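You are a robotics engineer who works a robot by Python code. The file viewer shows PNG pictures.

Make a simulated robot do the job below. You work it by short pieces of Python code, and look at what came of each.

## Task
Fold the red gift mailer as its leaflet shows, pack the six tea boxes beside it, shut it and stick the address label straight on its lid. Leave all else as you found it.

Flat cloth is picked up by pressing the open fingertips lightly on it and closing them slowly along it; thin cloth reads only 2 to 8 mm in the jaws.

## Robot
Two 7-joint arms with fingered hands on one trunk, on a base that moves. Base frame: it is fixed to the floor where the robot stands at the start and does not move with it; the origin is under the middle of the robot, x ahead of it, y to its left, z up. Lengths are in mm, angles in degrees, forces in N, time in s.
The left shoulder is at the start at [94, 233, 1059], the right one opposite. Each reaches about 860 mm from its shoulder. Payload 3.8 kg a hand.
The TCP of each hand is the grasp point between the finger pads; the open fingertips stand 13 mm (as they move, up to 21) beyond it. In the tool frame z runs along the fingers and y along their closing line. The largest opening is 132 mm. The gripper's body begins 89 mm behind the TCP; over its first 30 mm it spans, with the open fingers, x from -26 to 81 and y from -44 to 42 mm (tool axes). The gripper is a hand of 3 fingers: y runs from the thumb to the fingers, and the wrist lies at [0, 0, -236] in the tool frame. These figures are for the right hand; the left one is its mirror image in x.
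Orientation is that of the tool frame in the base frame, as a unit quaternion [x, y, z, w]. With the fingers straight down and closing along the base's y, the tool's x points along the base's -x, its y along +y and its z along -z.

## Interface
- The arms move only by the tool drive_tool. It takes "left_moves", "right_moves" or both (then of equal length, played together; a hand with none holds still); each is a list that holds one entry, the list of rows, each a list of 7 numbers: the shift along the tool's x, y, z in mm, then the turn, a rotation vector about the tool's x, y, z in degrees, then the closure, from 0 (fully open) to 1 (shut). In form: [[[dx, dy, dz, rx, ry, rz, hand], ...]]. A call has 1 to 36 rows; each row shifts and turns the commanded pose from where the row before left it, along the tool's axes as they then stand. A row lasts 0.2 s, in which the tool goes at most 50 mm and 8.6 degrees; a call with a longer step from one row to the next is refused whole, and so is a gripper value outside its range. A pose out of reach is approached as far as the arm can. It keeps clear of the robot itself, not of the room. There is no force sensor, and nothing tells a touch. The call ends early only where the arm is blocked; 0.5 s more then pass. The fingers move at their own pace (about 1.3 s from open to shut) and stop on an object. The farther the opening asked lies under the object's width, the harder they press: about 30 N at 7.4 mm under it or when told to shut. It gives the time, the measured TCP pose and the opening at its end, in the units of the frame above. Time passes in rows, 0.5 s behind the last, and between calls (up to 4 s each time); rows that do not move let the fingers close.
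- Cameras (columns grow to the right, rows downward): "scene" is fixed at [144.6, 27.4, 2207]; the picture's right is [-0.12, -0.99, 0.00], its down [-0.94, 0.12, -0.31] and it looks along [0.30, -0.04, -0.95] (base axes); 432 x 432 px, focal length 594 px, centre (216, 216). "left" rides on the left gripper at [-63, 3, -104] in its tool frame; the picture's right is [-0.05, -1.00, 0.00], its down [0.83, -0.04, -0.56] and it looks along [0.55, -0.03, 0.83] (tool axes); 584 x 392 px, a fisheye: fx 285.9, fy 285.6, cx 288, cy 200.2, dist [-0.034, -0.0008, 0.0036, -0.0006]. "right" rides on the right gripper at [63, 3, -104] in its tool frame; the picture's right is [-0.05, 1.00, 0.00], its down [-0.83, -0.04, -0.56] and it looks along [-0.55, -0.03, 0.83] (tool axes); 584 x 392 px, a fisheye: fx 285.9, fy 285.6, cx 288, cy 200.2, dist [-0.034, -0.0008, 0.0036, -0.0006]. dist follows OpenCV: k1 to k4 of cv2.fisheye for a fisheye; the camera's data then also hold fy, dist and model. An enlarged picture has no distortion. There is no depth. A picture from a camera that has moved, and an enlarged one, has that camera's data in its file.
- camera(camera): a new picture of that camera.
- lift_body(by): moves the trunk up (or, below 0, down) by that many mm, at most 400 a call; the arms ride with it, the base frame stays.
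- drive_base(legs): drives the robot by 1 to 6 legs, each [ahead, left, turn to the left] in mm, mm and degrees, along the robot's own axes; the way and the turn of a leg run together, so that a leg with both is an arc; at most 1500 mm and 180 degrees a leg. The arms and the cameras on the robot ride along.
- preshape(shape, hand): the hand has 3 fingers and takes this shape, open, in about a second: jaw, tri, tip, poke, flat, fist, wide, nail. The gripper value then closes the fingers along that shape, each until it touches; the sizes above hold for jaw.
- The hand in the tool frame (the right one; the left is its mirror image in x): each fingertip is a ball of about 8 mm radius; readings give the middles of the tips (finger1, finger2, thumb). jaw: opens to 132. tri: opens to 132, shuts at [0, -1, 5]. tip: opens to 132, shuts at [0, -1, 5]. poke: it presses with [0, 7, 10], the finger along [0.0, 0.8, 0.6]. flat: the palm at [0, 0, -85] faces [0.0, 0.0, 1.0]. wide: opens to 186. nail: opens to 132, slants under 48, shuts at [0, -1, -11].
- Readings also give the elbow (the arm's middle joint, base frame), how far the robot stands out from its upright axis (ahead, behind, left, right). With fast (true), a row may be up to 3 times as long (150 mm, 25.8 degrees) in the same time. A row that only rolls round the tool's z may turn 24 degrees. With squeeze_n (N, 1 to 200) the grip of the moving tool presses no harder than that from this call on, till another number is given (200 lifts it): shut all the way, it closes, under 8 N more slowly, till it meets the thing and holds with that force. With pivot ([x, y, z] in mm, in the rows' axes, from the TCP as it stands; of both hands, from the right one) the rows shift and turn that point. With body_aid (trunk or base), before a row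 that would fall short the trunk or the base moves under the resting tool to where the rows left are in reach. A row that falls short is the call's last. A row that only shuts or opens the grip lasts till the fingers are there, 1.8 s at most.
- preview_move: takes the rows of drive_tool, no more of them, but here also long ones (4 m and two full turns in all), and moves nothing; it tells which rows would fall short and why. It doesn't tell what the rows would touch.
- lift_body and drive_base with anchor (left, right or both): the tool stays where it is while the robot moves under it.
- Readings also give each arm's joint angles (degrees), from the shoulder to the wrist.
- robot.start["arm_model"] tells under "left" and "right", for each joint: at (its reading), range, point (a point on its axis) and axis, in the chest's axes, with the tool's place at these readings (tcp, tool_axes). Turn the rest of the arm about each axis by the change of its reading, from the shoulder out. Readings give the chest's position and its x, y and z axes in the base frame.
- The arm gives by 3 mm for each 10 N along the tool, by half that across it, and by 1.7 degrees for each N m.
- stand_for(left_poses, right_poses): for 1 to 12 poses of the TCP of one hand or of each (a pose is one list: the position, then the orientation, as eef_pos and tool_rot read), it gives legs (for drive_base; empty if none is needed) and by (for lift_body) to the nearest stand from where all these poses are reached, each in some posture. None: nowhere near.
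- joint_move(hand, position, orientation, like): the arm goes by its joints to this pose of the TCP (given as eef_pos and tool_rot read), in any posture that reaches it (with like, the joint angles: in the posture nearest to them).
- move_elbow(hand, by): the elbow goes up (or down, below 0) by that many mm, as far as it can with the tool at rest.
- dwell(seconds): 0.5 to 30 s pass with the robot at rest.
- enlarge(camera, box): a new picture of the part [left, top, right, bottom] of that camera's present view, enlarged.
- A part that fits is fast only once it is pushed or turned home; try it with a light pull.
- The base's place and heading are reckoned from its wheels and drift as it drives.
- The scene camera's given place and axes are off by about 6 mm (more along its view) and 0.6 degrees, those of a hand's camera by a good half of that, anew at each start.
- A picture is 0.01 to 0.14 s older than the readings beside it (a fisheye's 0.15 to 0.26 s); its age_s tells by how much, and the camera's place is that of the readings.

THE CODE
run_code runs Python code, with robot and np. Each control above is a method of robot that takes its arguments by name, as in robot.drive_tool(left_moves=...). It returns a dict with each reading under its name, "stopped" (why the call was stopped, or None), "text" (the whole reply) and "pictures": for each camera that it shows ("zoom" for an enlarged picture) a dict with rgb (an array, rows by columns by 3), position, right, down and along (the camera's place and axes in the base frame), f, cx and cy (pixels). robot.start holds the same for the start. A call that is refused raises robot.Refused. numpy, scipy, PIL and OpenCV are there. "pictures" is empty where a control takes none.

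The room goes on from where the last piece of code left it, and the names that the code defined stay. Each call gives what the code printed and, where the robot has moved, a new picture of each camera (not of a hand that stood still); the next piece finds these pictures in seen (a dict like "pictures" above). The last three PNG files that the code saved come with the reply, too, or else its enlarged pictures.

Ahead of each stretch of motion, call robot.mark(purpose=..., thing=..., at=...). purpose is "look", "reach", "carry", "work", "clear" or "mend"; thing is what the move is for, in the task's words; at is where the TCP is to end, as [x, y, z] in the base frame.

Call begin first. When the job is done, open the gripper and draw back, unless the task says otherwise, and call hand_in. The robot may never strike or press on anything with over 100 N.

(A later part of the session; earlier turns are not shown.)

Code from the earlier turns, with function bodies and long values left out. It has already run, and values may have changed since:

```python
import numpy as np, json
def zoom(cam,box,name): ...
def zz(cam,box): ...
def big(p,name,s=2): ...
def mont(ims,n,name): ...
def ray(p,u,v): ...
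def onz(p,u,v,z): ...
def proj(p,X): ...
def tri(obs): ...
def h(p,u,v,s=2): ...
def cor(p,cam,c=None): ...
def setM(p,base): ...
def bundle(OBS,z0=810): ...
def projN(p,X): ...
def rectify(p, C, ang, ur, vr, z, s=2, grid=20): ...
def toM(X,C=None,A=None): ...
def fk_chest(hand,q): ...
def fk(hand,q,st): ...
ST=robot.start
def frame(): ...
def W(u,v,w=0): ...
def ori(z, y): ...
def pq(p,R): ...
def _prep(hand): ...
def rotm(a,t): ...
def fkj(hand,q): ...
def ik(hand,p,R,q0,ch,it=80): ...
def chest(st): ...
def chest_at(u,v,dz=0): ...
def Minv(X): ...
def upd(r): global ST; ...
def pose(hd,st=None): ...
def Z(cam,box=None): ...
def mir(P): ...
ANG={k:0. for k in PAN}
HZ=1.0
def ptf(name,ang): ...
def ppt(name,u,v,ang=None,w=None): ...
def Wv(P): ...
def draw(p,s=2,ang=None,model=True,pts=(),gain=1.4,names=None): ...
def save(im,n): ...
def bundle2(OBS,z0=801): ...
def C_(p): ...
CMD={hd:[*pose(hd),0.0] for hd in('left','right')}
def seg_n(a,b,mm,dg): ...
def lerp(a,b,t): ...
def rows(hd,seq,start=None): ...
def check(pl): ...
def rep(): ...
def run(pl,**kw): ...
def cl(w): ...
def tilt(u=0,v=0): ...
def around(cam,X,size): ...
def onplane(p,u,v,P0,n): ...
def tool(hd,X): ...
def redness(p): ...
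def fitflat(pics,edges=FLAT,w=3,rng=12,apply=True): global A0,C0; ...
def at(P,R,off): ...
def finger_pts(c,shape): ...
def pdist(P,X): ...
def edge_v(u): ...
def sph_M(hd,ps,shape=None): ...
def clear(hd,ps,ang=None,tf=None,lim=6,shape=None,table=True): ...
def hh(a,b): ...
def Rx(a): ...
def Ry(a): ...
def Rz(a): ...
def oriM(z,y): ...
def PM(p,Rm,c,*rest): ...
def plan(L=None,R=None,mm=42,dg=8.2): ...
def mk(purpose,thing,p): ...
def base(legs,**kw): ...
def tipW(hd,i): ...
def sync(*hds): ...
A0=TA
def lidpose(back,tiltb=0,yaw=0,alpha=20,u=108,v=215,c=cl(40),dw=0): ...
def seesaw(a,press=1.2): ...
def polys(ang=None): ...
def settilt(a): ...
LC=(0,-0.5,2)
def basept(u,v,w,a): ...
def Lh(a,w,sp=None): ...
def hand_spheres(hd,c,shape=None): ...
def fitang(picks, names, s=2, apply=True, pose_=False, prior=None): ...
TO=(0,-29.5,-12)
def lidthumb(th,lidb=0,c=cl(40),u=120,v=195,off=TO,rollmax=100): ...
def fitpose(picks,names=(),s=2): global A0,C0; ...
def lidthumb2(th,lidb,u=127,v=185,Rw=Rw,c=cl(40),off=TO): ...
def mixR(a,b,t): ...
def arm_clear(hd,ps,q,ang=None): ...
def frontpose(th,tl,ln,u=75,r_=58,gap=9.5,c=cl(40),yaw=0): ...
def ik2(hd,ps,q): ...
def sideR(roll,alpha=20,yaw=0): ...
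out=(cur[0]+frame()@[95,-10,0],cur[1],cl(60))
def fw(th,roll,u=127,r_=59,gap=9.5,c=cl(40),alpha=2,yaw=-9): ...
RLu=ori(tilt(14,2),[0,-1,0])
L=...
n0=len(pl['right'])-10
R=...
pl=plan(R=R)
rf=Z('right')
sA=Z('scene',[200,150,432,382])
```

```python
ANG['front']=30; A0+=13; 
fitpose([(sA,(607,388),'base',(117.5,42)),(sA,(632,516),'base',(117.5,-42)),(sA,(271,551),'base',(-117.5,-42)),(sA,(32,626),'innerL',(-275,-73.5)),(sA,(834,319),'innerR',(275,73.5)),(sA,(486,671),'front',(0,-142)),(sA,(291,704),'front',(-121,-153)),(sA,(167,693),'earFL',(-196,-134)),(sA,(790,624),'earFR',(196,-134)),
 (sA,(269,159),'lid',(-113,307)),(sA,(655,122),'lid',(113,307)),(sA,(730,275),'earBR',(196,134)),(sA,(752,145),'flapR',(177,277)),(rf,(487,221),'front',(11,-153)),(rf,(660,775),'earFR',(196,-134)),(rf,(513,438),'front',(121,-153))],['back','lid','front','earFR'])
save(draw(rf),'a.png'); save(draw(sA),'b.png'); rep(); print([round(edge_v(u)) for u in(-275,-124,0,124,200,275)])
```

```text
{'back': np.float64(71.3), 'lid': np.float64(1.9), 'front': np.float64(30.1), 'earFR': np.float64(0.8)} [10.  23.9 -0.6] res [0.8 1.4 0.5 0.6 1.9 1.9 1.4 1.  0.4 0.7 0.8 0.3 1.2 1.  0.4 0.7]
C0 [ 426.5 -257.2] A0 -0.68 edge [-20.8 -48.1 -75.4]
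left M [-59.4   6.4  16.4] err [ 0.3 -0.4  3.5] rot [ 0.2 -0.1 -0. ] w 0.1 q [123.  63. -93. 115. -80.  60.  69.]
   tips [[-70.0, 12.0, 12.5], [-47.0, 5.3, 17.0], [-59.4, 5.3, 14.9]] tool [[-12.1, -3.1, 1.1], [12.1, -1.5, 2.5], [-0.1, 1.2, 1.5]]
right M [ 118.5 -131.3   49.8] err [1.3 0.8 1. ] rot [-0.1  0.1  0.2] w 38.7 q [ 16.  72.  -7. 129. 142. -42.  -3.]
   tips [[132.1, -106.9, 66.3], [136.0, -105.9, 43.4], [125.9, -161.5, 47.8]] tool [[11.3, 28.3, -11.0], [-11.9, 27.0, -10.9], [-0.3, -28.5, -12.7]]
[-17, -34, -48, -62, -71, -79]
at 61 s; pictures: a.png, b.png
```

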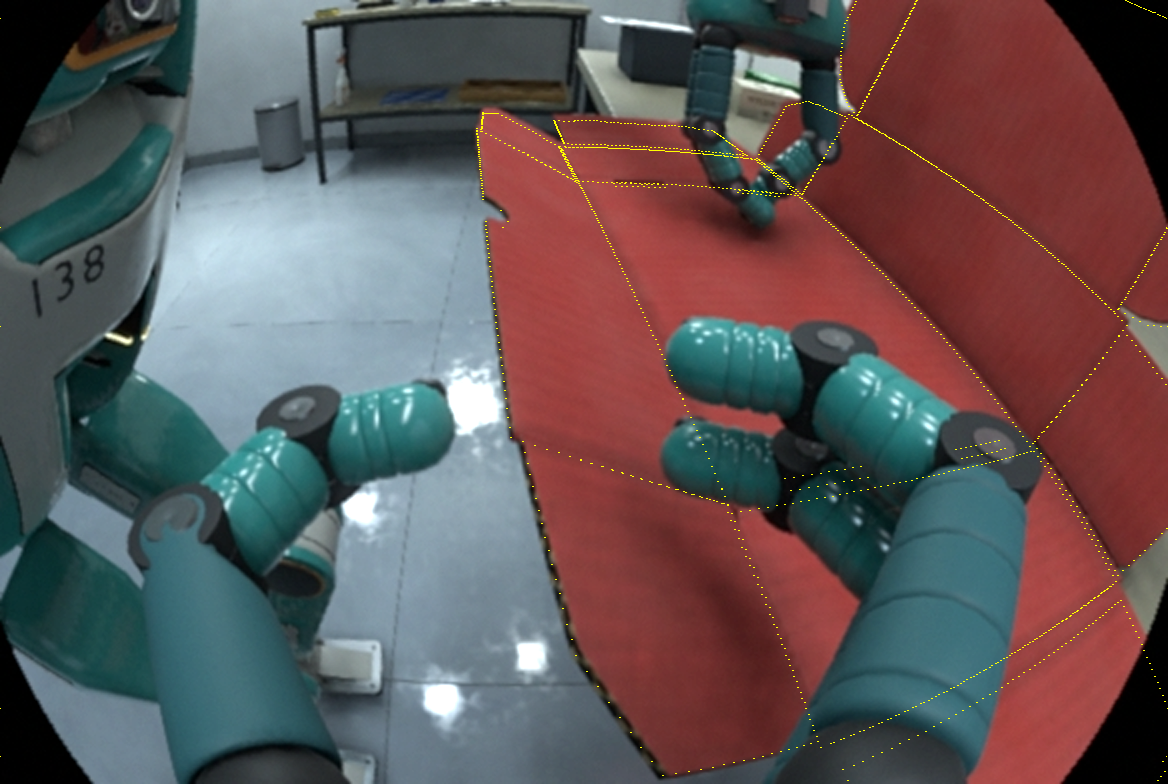

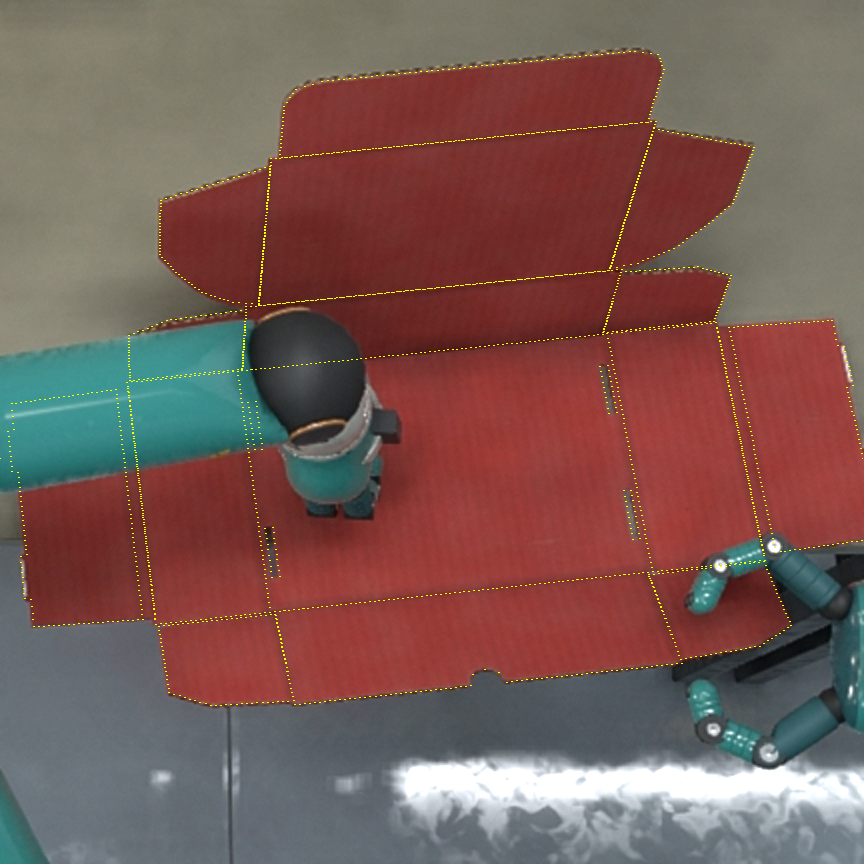

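```python
RL0=ori(tilt(2,0),[0,-1,0])
L=[(CMD['left'][0]+[0,0,16],None,None),(at((68,8,24),RL0,LC),RL0,None),(at((68,8,5),RL0,LC),RL0,None,7)]
R=[None,fw(32,-45,gap=16),None]+[fw(t,-10-t*0.68) for t in range(42,108,9)]
L+=[None]*(len(R)-3)
pl=plan(L=L,R=R); check(pl)
print(min(hh(a,b) for a,b in zip(pl['left'],pl['right'])),clear('left',pl['left'][-1],{**ANG,'front':106},lim=14),[clear('right',ps,lim=3) for ps in pl['right'][:7]])
```

```text
left 17 rows; ik err 0.0 margin 29 q [125.  33. -88.  90. -82.  76.  90.] elbow [-233.  -24.  299.]
right 17 rows; ik err 0.0 margin 15 q [ 41.  42.   1. 106. 119. -80.  17.] elbow [ 405. -319.    3.]
every row is in reach
left fingertips at the last pose, as now bent (base frame): [[435.0, -314.0, 804.0], [433.0, -338.0, 803.0], [431.0, -325.0, 805.0]]
right fingertips at the last pose, as now bent (base frame): [[406.0, -379.0, 882.0], [408.0, -383.0, 859.0], [351.0, -384.0, 862.0]]
(25, 'block', 'f1l0') {'base/f1tip': -5.9, 'base/f1l0': -2.3, 'base/f2tip': -5.1, 'base/f2l0': -1.4, 'base/thtip': -4.0, 'base/thl0': -0.3, 'table/f1tip': -3.4, 'table/f1l0': 0.2, 'table/f2tip': -2.6, 'table/f2l0': 1.1, 'table/thtip': -1.5, 'table/thl0': 2.2} [{}, {}, {}, {'front/thtip': 2.4, 'earFR/thtip': 2.4}, {}, {}, {}]
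at 63 s; pictures: scene
```

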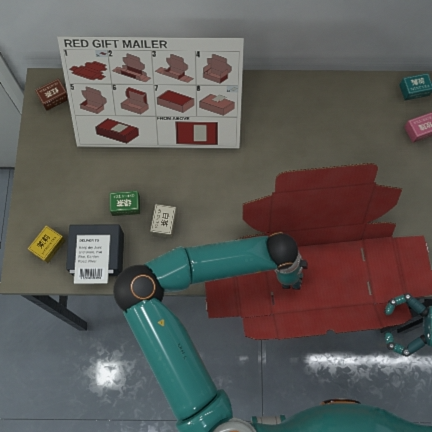

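```python
R=[fw(36,-70,r_=88,gap=12),fw(30,-42,r_=72,gap=22),fw(30,-38,gap=13)]+[fw(t,-10-t*0.68) for t in range(42,108,9)]
pl=plan(L=L,R=R); print([clear('right',ps,lim=3) for ps in pl['right'][:9]])
mk("work","front wall of the red gift mailer",pl['right'][-1][0]); r=run(pl)
ANG['front']=103; rf=Z('right'); save(draw(rf),'a.png')
sA=Z('scene',[200,150,432,382]); save(draw(sA),'b.png')
```

```text
[{}, {}, {}, {}, {}, {}, {}, {}, {}]
t 67.4
left M [67.7  6.9 14.1] err [-0.2 -0.6  7.1] rot [0.3 0.1 0. ] w 0.1 q [131.  33. -95.  90. -76.  71.  88.]
   tips [[56.0, 9.3, 11.5], [79.8, 8.5, 12.7], [67.7, 4.6, 14.4]] tool [[-11.8, -2.3, 2.2], [12.0, -1.5, 1.8], [0.0, 2.3, -0.3]]
right M [114.9 -47.5  65.1] err [ 0.7 -2.6  2.3] rot [-0.2  0.2 -0.1] w 39.3 q [ 46.  64. -20. 106. 141. -62.   2.]
   tips [[123.1, -21.0, 81.8], [126.6, -19.0, 59.0], [128.4, -75.5, 62.8]] tool [[11.3, 28.3, -11.0], [-11.9, 27.0, -10.9], [-0.3, -28.5, -12.7]]
at 67 s; pictures: scene, right, left, a.png, b.png
```

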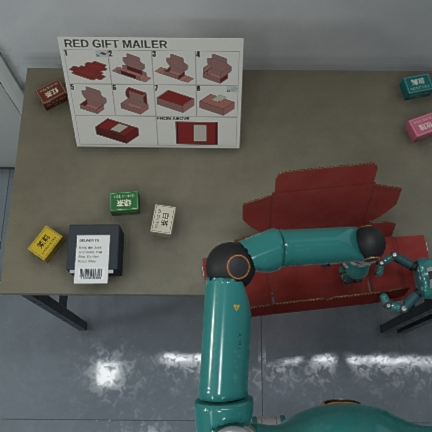

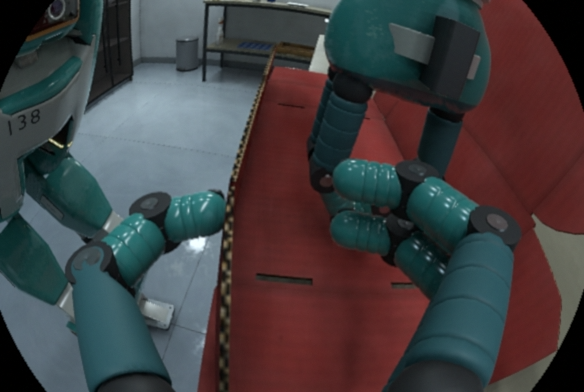

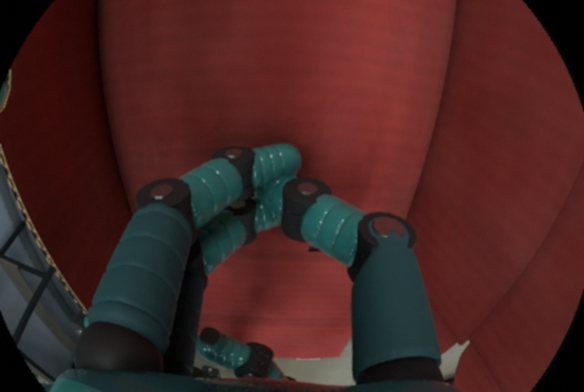

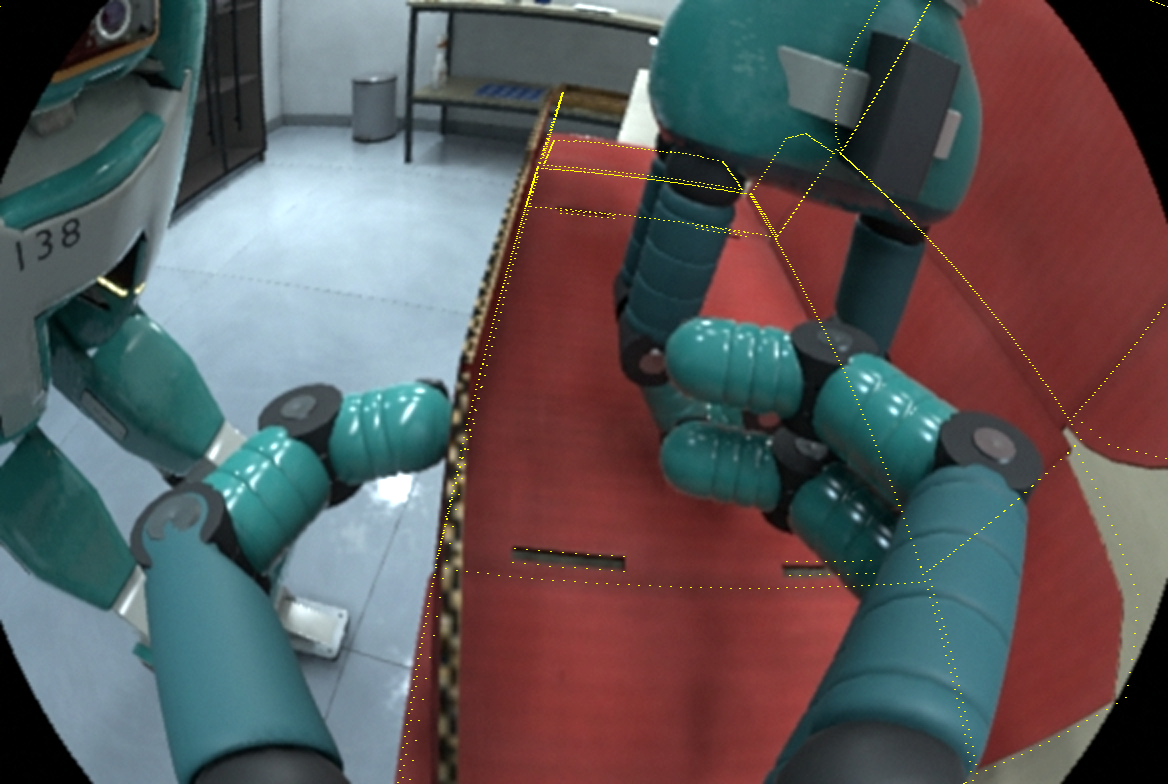

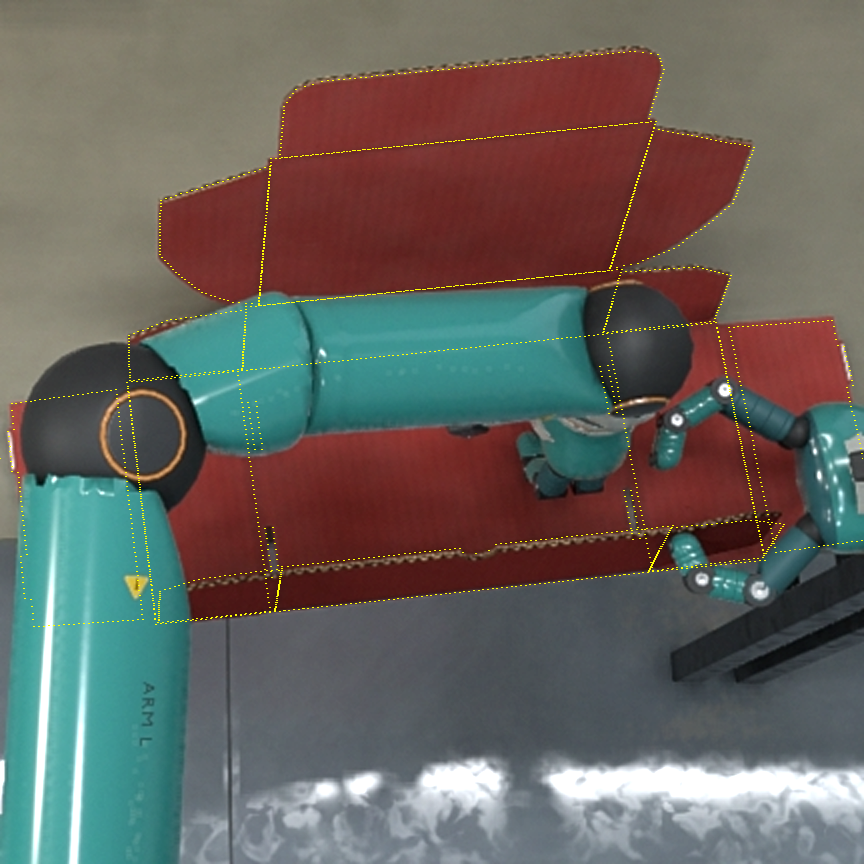

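```python
R=[fw(116,-86,r_=57),fw(100,-84,u=135,r_=56),fw(84,-84,u=155,r_=50),fw(68,-86,u=178,r_=42,gap=12,alpha=14,yaw=-12)]
pl=plan(R=R); print(min(hh(CMD['left'],b) for b in pl['right']), clear('right',pl['right'][-1],{**ANG,'front':78},lim=10))
mk("work","front wall of the red gift mailer",R[0][0]); r=run(pl)
ANG['front']=80; rf=Z('right'); save(draw(rf),'a.png')
sA=Z('scene',[200,150,432,382]); save(draw(sA),'b.png')
```

```text
(28, 'f2l2', 'f1tip') {'innerR/block': 9.2}
t 69.0
left M [68.2  7.1 14.1] err [ 0.3 -0.4  7.1] rot [ 0.5  0.1 -0. ] w 0.1 q [131.  33. -95.  90. -76.  71.  88.]
   tips [[56.5, 9.4, 11.5], [80.3, 8.6, 12.7], [68.2, 4.8, 14.4]] tool [[-11.8, -2.3, 2.2], [12.0, -1.5, 1.8], [0.0, 2.3, -0.3]]
right M [159.7 -82.5  34.9] err [ 0.  -1.5  1.6] rot [-0.2  0.1  0.1] w 38.6 q [ 47.  66. -23.  98. 143. -80.   0.]
   tips [[161.1, -53.2, 48.7], [166.0, -53.0, 26.0], [178.6, -107.2, 36.9]] tool [[11.3, 28.3, -11.0], [-11.9, 27.0, -10.9], [-0.3, -28.5, -12.7]]
at 69 s; pictures: scene, right, a.png, b.png
```

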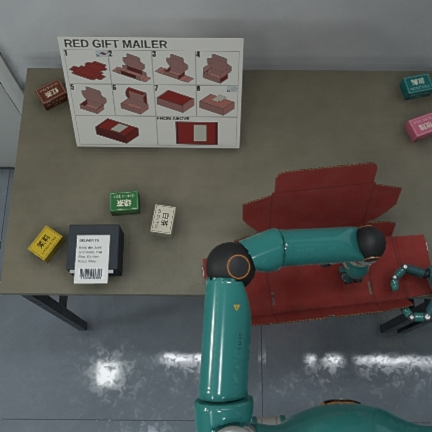

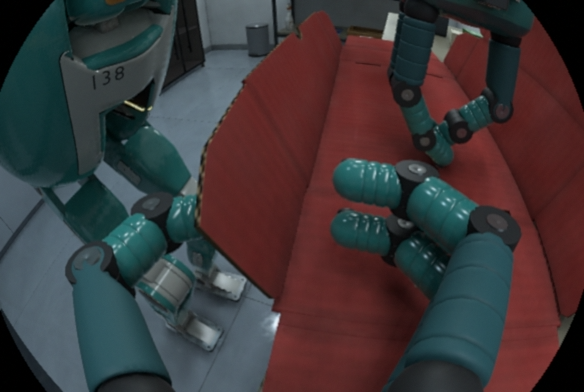

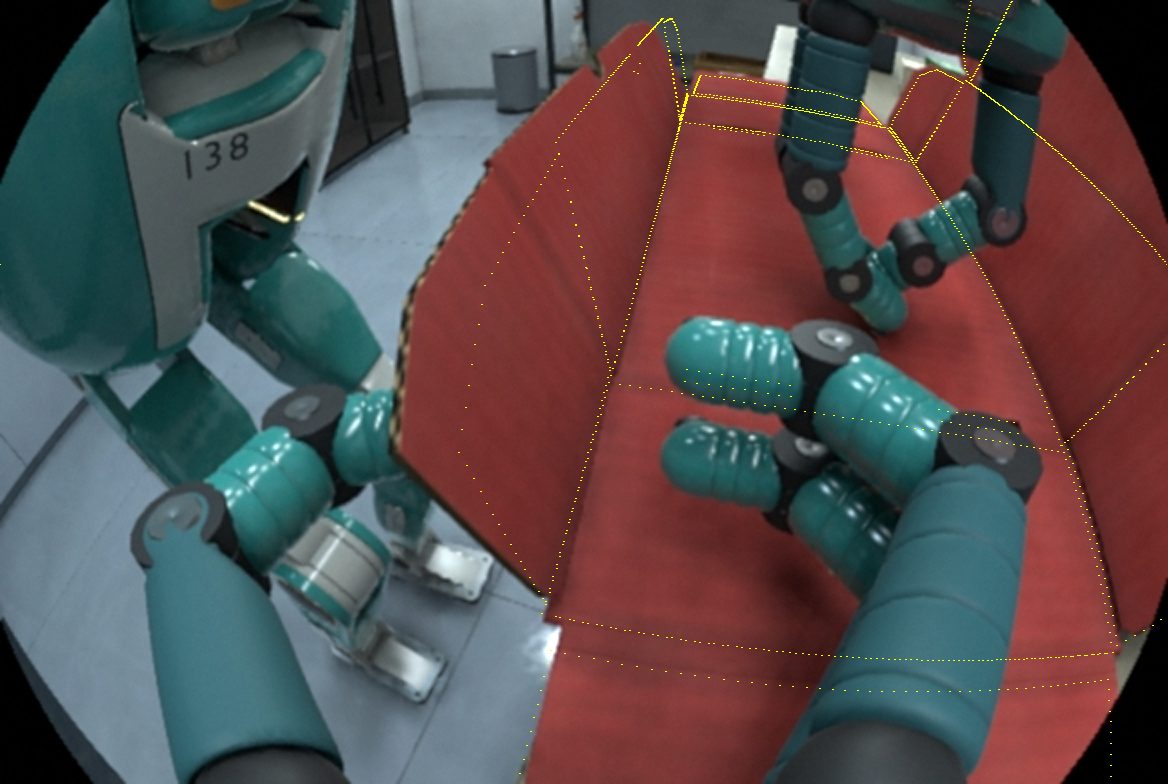

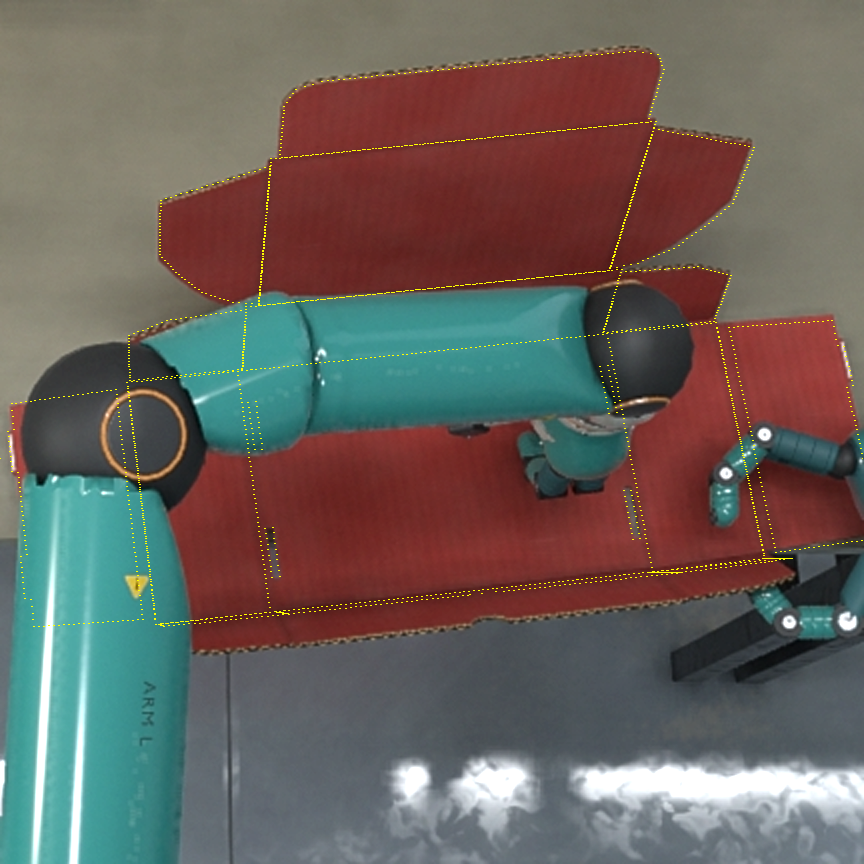

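```python
fitang([(rf,(489,163),'front',(121,-153)),(rf,(398,452),'earFR',(196,-134)),(rf,(413,290),'earFR',(172,-147)),(rf,(599,77),'front',(0,-142)),(sA,(489,619),'front',(0,-142)),(sA,(296,647),'front',(-121,-153)),(sA,(793,577),'earFR',(196,-134))],['front','earFR'])
p,R=pose('right'); print(clear('right',[p,R,cl(39)],lim=10))
sB=Z('scene',[385,290,432,337]); save(draw(sB),'a.png')
rb=Z('right',[140,170,240,270]); save(draw(rb),'b.png')
```

```text
{'front': np.float64(64.9), 'earFR': np.float64(3.0)} [] res [1.4 0.3 1.7 2.5 3.1 3.2 0.6]
{'earFR/thtip': 3.4, 'earFR/thl0': 7.0}
at 69 s; pictures: a.png, b.png
```

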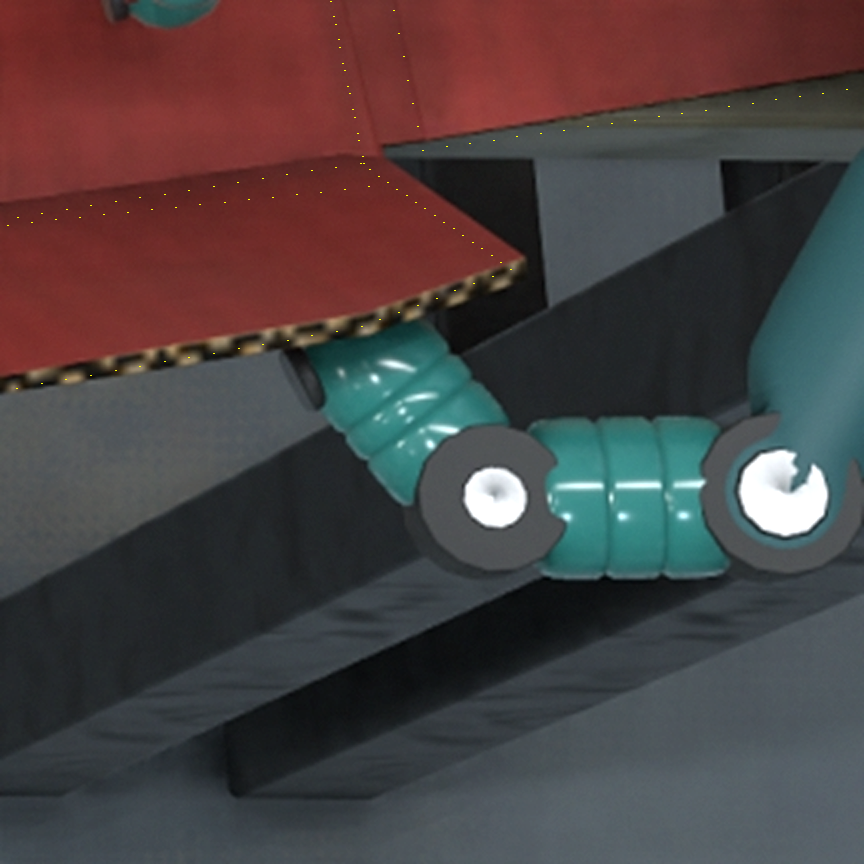

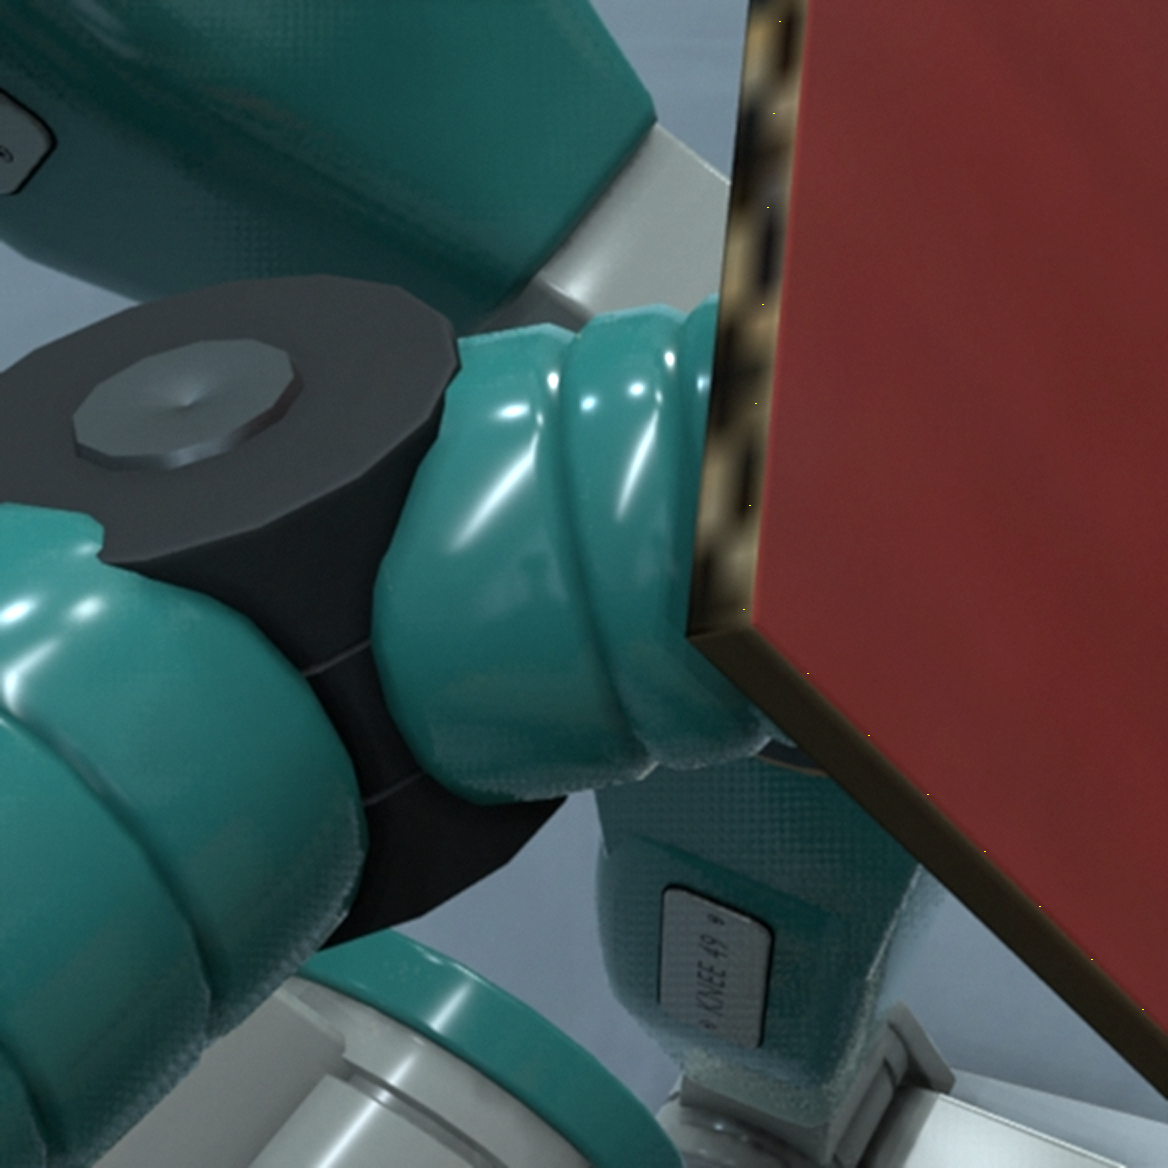

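```python
RLb=ori(tilt(2,-13),[0,-1,0]); Lc=CMD['left']; tipc=Lc[0]+Lc[1]@np.array(LC)
kw=dict(alpha=6,yaw=-12)
R=[fw(66,-80,u=150,r_=54,gap=13,**kw),fw(70,-78,u=127,r_=58,**kw)]+[fw(t,-80-(t-70)*0.2,r_=57,**kw) for t in(85,100,112,122,131,139,146)]
L=[(tipc-mixR(Lc[1],RLb,.5)@np.array(LC),mixR(Lc[1],RLb,.5),None),(tipc-RLb@np.array(LC),RLb,None)]+[None]*(len(R)-2)
pl=plan(L=L,R=R); check(pl)
a={**ANG,'front':143}; print(min(hh(x,y) for x,y in zip(pl['left'],pl['right'])),clear('right',pl['right'][-1],a,lim=10))
Lreal=[pl['left'][-1][0]+[0,0,7],RLb,1]
for t in(125,135,145): print(t,{k:v for k,v in clear('left',Lreal,{**ANG,'front':t},lim=15).items() if k[:4] not in('base','tabl')})
print(arm_clear('left',Lreal,ST['left_joint angles']))
```

```text
left 10 rows; ik err 0.0 margin 35 q [124.  31. -90.  77. -67.  80.  76.] elbow [-221.  -25.  291.]
right 10 rows; ik err 0.0 margin 29 q [ 51.  43.  -8.  91. 121. -86.  24.] elbow [ 397. -269.   21.]
every row is in reach
left fingertips at the last pose, as now bent (base frame): [[434.0, -314.0, 803.0], [434.0, -338.0, 804.0], [430.0, -325.0, 806.0]]
right fingertips at the last pose, as now bent (base frame): [[444.0, -375.0, 848.0], [441.0, -381.0, 824.0], [387.0, -384.0, 843.0]]
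(21, 'f2l2', 'f1tip') {'front/thtip': -0.7, 'front/thl0': 3.5, 'earFR/thtip': -2.7, 'earFR/thl0': 0.7, 'innerR/block': 5.2, 'table/block': 7.7}
125 {'front/f1l1': 12.8, 'front/f2l1': 12.9}
135 {'front/f1l1': 5.5, 'front/f2l1': 5.7}
145 {'front/f1l0': 9.3, 'front/f1l1': 0.4, 'front/f2l0': 8.8, 'front/f2l1': 0.7}
(array([125.52754142,  30.75528089, -90.85224829,  77.52541539,
       -64.91633418,  79.11829811,  75.50720037]), np.float64(0.0), 36, (41, 'tuck'))
at 69 s; pictures: scene
```

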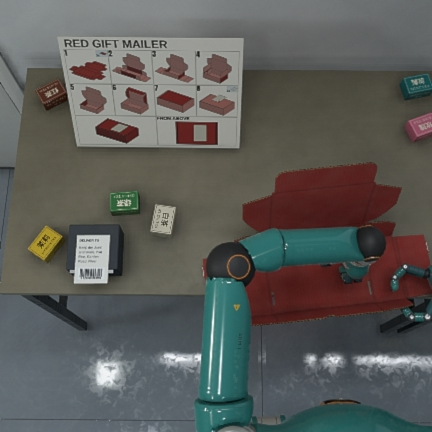

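```python
RLb=ori(tilt(2,-19),[0,-1,0])
kw=dict(alpha=6,yaw=-16)
R=[fw(64,-80,u=150,r_=54,gap=13,**kw),fw(68,-78,u=126,r_=58,**kw)]+[fw(t,-80-(t-70)*0.2,u=125,r_=57,**kw) for t in(85,100,112,122,131,139,145)]
L=[(tipc-mixR(Lc[1],RLb,.5)@np.array(LC),mixR(Lc[1],RLb,.5),None),(tipc-RLb@np.array(LC),RLb,None)]+[None]*(len(R)-2)
pl=plan(L=L,R=R)
mk("work","front wall of the red gift mailer",pl['right'][-1][0]); r=run(pl)
ANG['front']=142; rf=Z('right'); save(draw(rf),'a.png')
sA=Z('scene',[200,150,432,382]); save(draw(sA),'b.png')
```

```text
t 71.7
left M [69.   9.7 13.3] err [1.  1.5 6.2] rot [ 0.4 -0.2 -0. ] w 0.1 q [124.  29. -90.  70. -60.  83.  70.]
   tips [[56.5, 12.6, 10.7], [80.9, 11.4, 11.1], [69.0, 8.4, 13.4]] tool [[-12.6, -3.5, 1.1], [11.8, -2.5, 1.9], [0.0, 1.2, 0.3]]
right M [111.9 -15.5  38.5] err [ 1.3 -4.4  3.6] rot [-0.4  0.2  0.6] w 44.4 q [ 60.  61. -31.  93. 138. -72.  15.]
   tips [[116.2, 14.9, 48.8], [122.5, 11.6, 26.7], [125.9, -45.8, 45.2]] tool [[11.3, 28.3, -11.0], [-11.9, 27.0, -10.9], [0.0, -32.2, -10.9]]
at 73 s; pictures: scene, right, left, a.png, b.png
```

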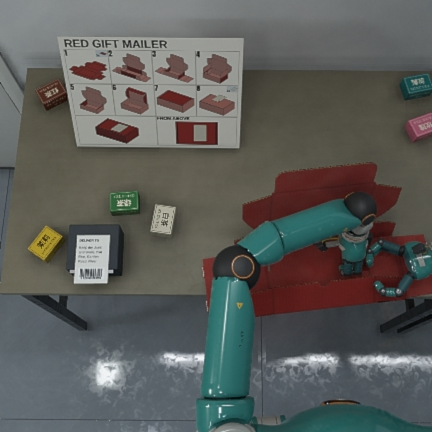

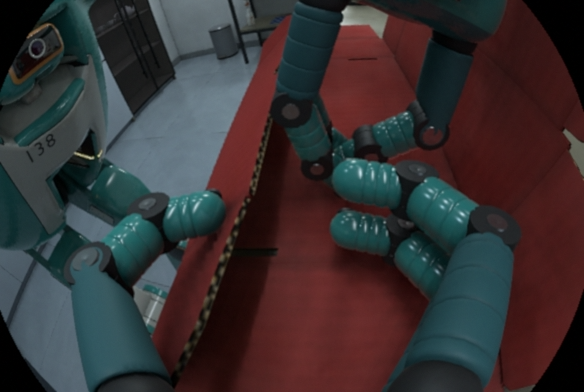

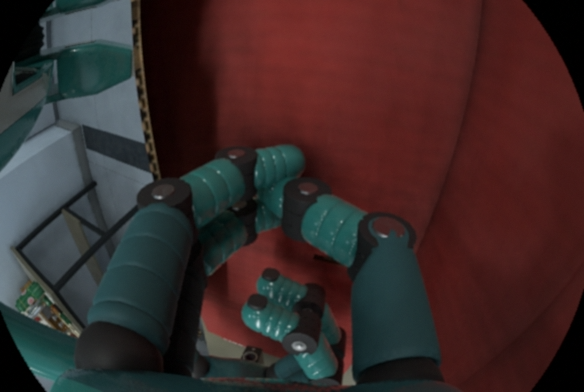

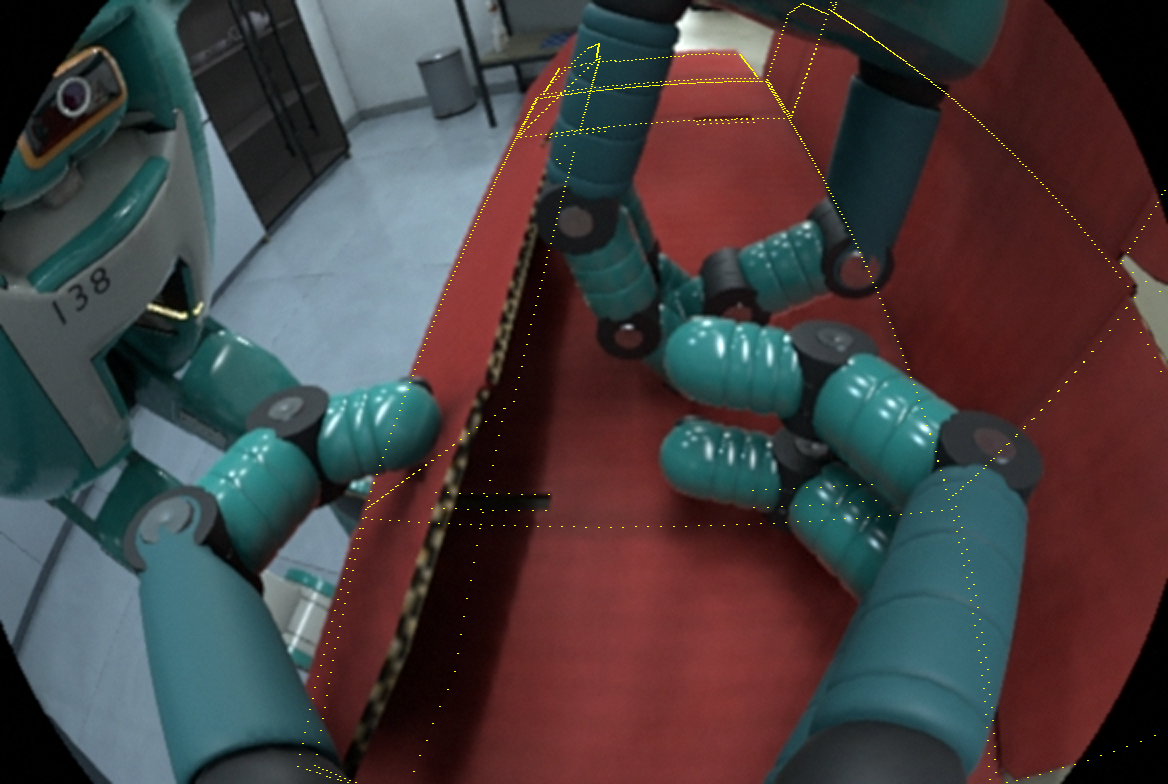

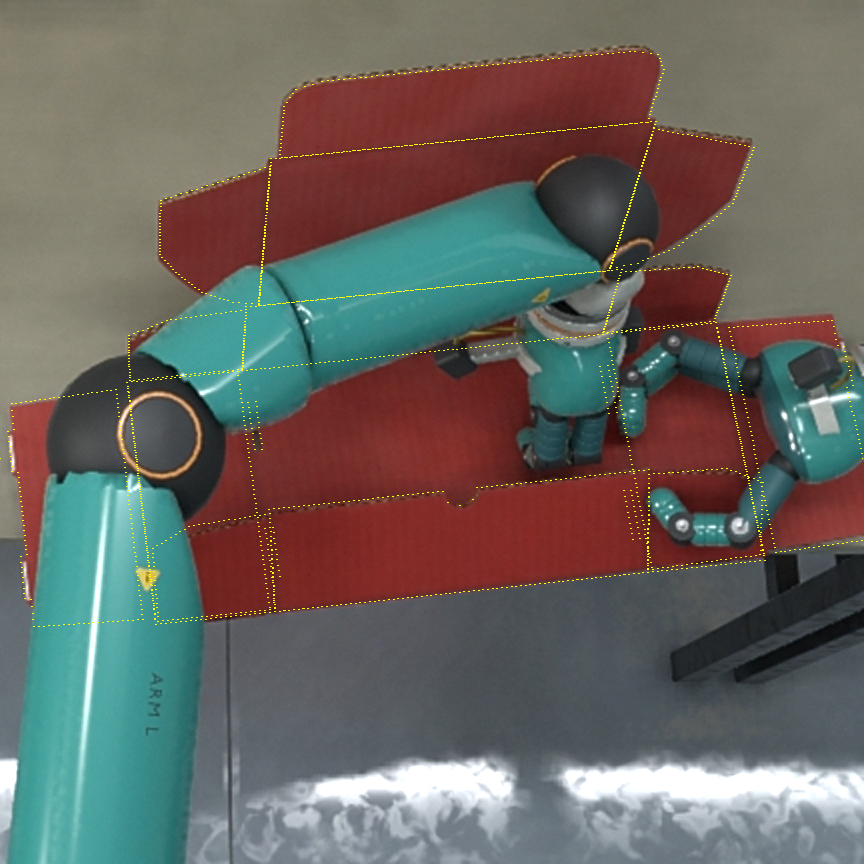

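```python
R=[fw(150,-96,u=125,r_=57,**kw)+(None,3)]+[fw(t,-80-(t-70)*0.2,u=125+(150-t)*0.25,r_=57,**kw) for t in(130,112,95,72)]
pl=plan(R=R)
mk("work","front wall of the red gift mailer",R[0][0]); r=run(pl)
ANG['front']=85; rf=Z('right'); save(draw(rf),'a.png')
sA=Z('scene',[200,150,432,382]); save(draw(sA),'b.png')
```

```text
t 75.8
left M [70.3  8.7 14. ] err [2.4 0.5 6.9] rot [-0.  -0.4  0. ] w 0.1 q [124.  29. -90.  70. -60.  83.  70.]
   tips [[57.8, 11.6, 11.3], [82.2, 10.4, 11.9], [69.6, 7.3, 13.8]] tool [[-12.6, -3.5, 1.1], [11.8, -2.5, 1.9], [-0.7, 1.2, 0.6]]
right M [130.9 -78.5  55. ] err [ 0.9 -0.2  2.1] rot [ 0.2 -0.2  0.1] w 37.4 q [ 43.  71. -20. 112. 139. -63.   3.]
   tips [[135.4, -51.8, 72.9], [141.9, -49.3, 50.7], [144.9, -105.6, 54.8]] tool [[11.3, 28.3, -11.0], [-11.9, 27.0, -10.9], [0.3, -28.1, -11.7]]
at 77 s; pictures: scene, right, a.png, b.png
```

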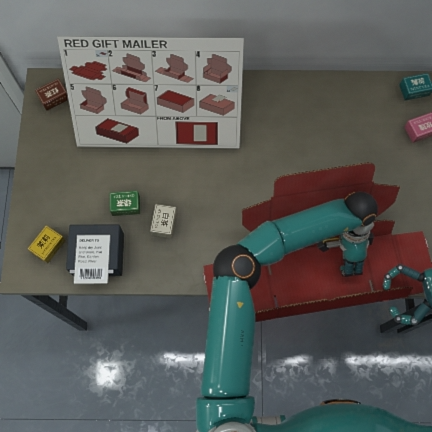

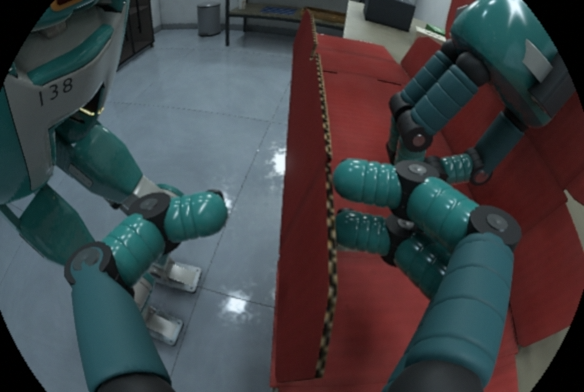

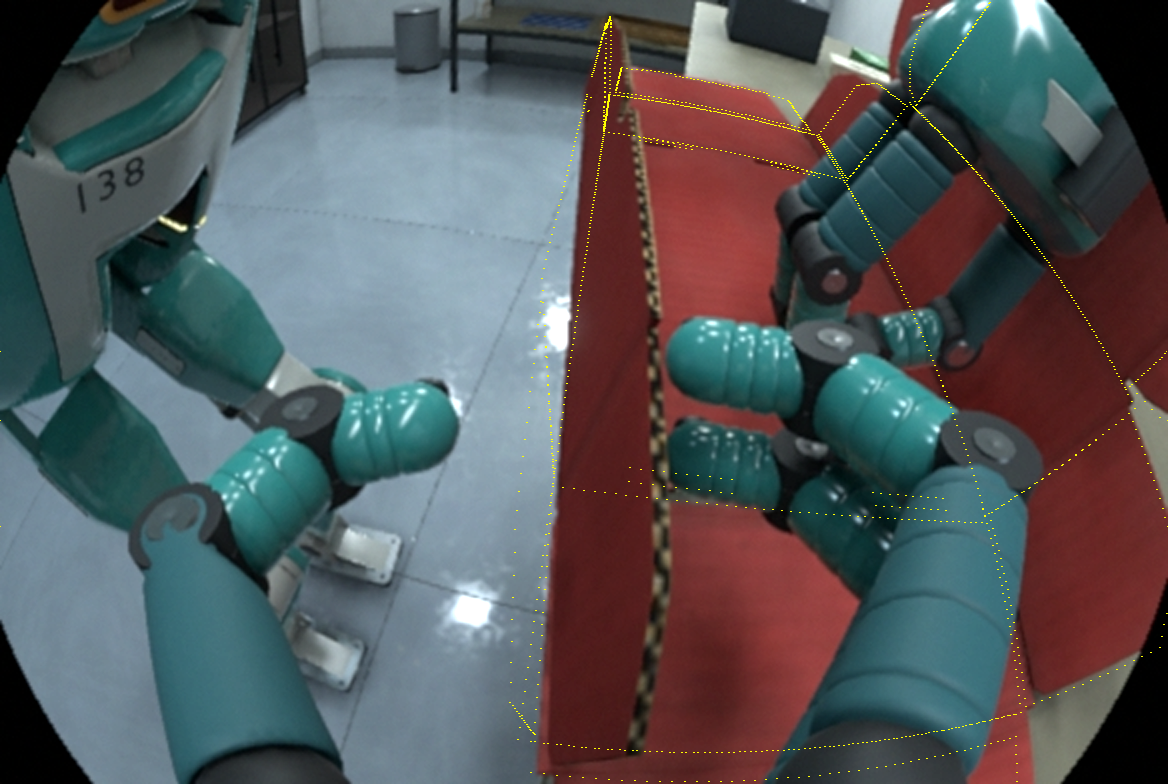

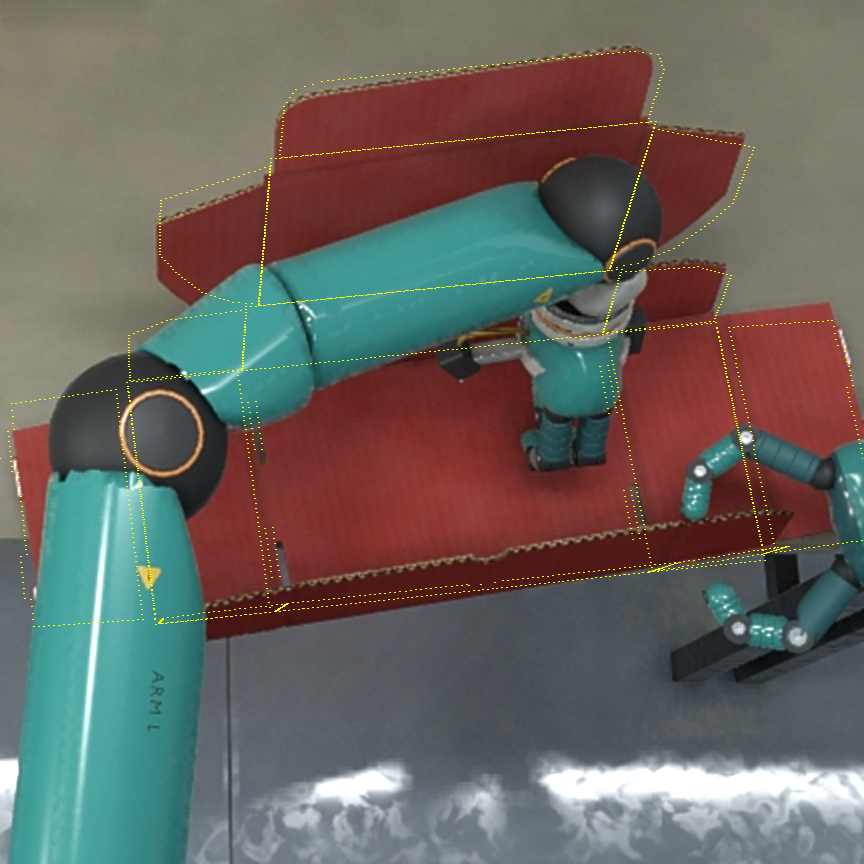

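```python
ANG['front']=103
fitpose([(sA,(282,564),'base',(-117.5,-42)),(sA,(13,430),'innerL',(-275,73.5)),(sA,(829,303),'innerR',(275,73.5)),(sA,(487,560),'front',(0,-142)),(sA,(793,513),'earFR',(196,-134)),
 (sA,(265,176),'lid',(-113,307)),(sA,(647,121),'lid',(113,307)),(sA,(726,266),'earBR',(196,134)),(sA,(744,135),'flapR',(177,277)),(sA,(158,224),'flapL',(-177,277)),(rf,(633,750),'earFR',(196,-134)),(rf,(1130,382),'back',(121,153))],['back','lid','front','earFR'])
rb=Z('right',[280,130,400,250]); save(draw(rb),'a.png'); save(draw(sA),'b.png'); p,R=pose('right'); print(clear('right',[p,R,cl(38)],lim=10)); rep()
```

```text
{'back': np.float64(76.5), 'lid': np.float64(-5.2), 'front': np.float64(100.1), 'earFR': np.float64(0.6)} [ 3.2 -2.4  3.2] res [0.3 0.5 2.6 0.2 0.7 0.4 1.9 1.9 2.7 1.4 1.2 5.3]
C0 [ 424.  -260.4] A0 2.52 edge [ -5.5 -46.4 -87.4]
{'front/f1tip': 2.6, 'front/f1l0': 7.5, 'earFR/f1tip': 0.8, 'earFR/f1l0': 5.4, 'earFR/f2tip': 6.6}
left M [67.6  7.3 14. ] err [2.4 0.4 6.9] rot [-0.1 -0.4  0. ] w 0.1 q [124.  29. -90.  70. -60.  83.  70.]
   tips [[55.2, 10.9, 11.3], [79.5, 8.4, 11.9], [66.8, 6.0, 13.8]] tool [[-12.6, -3.5, 1.1], [11.8, -2.5, 1.9], [-0.7, 1.2, 0.6]]
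right M [123.2 -83.1  55. ] err [ 0.8 -0.3  2.1] rot [ 0.1 -0.2  0.1] w 37.4 q [ 43.  71. -20. 112. 139. -63.   3.]
   tips [[129.2, -56.8, 72.9], [135.8, -54.6, 50.7], [135.7, -110.9, 54.8]] tool [[11.3, 28.3, -11.0], [-11.9, 27.0, -10.9], [0.3, -28.1, -11.7]]
at 79 s; pictures: a.png, b.png
```

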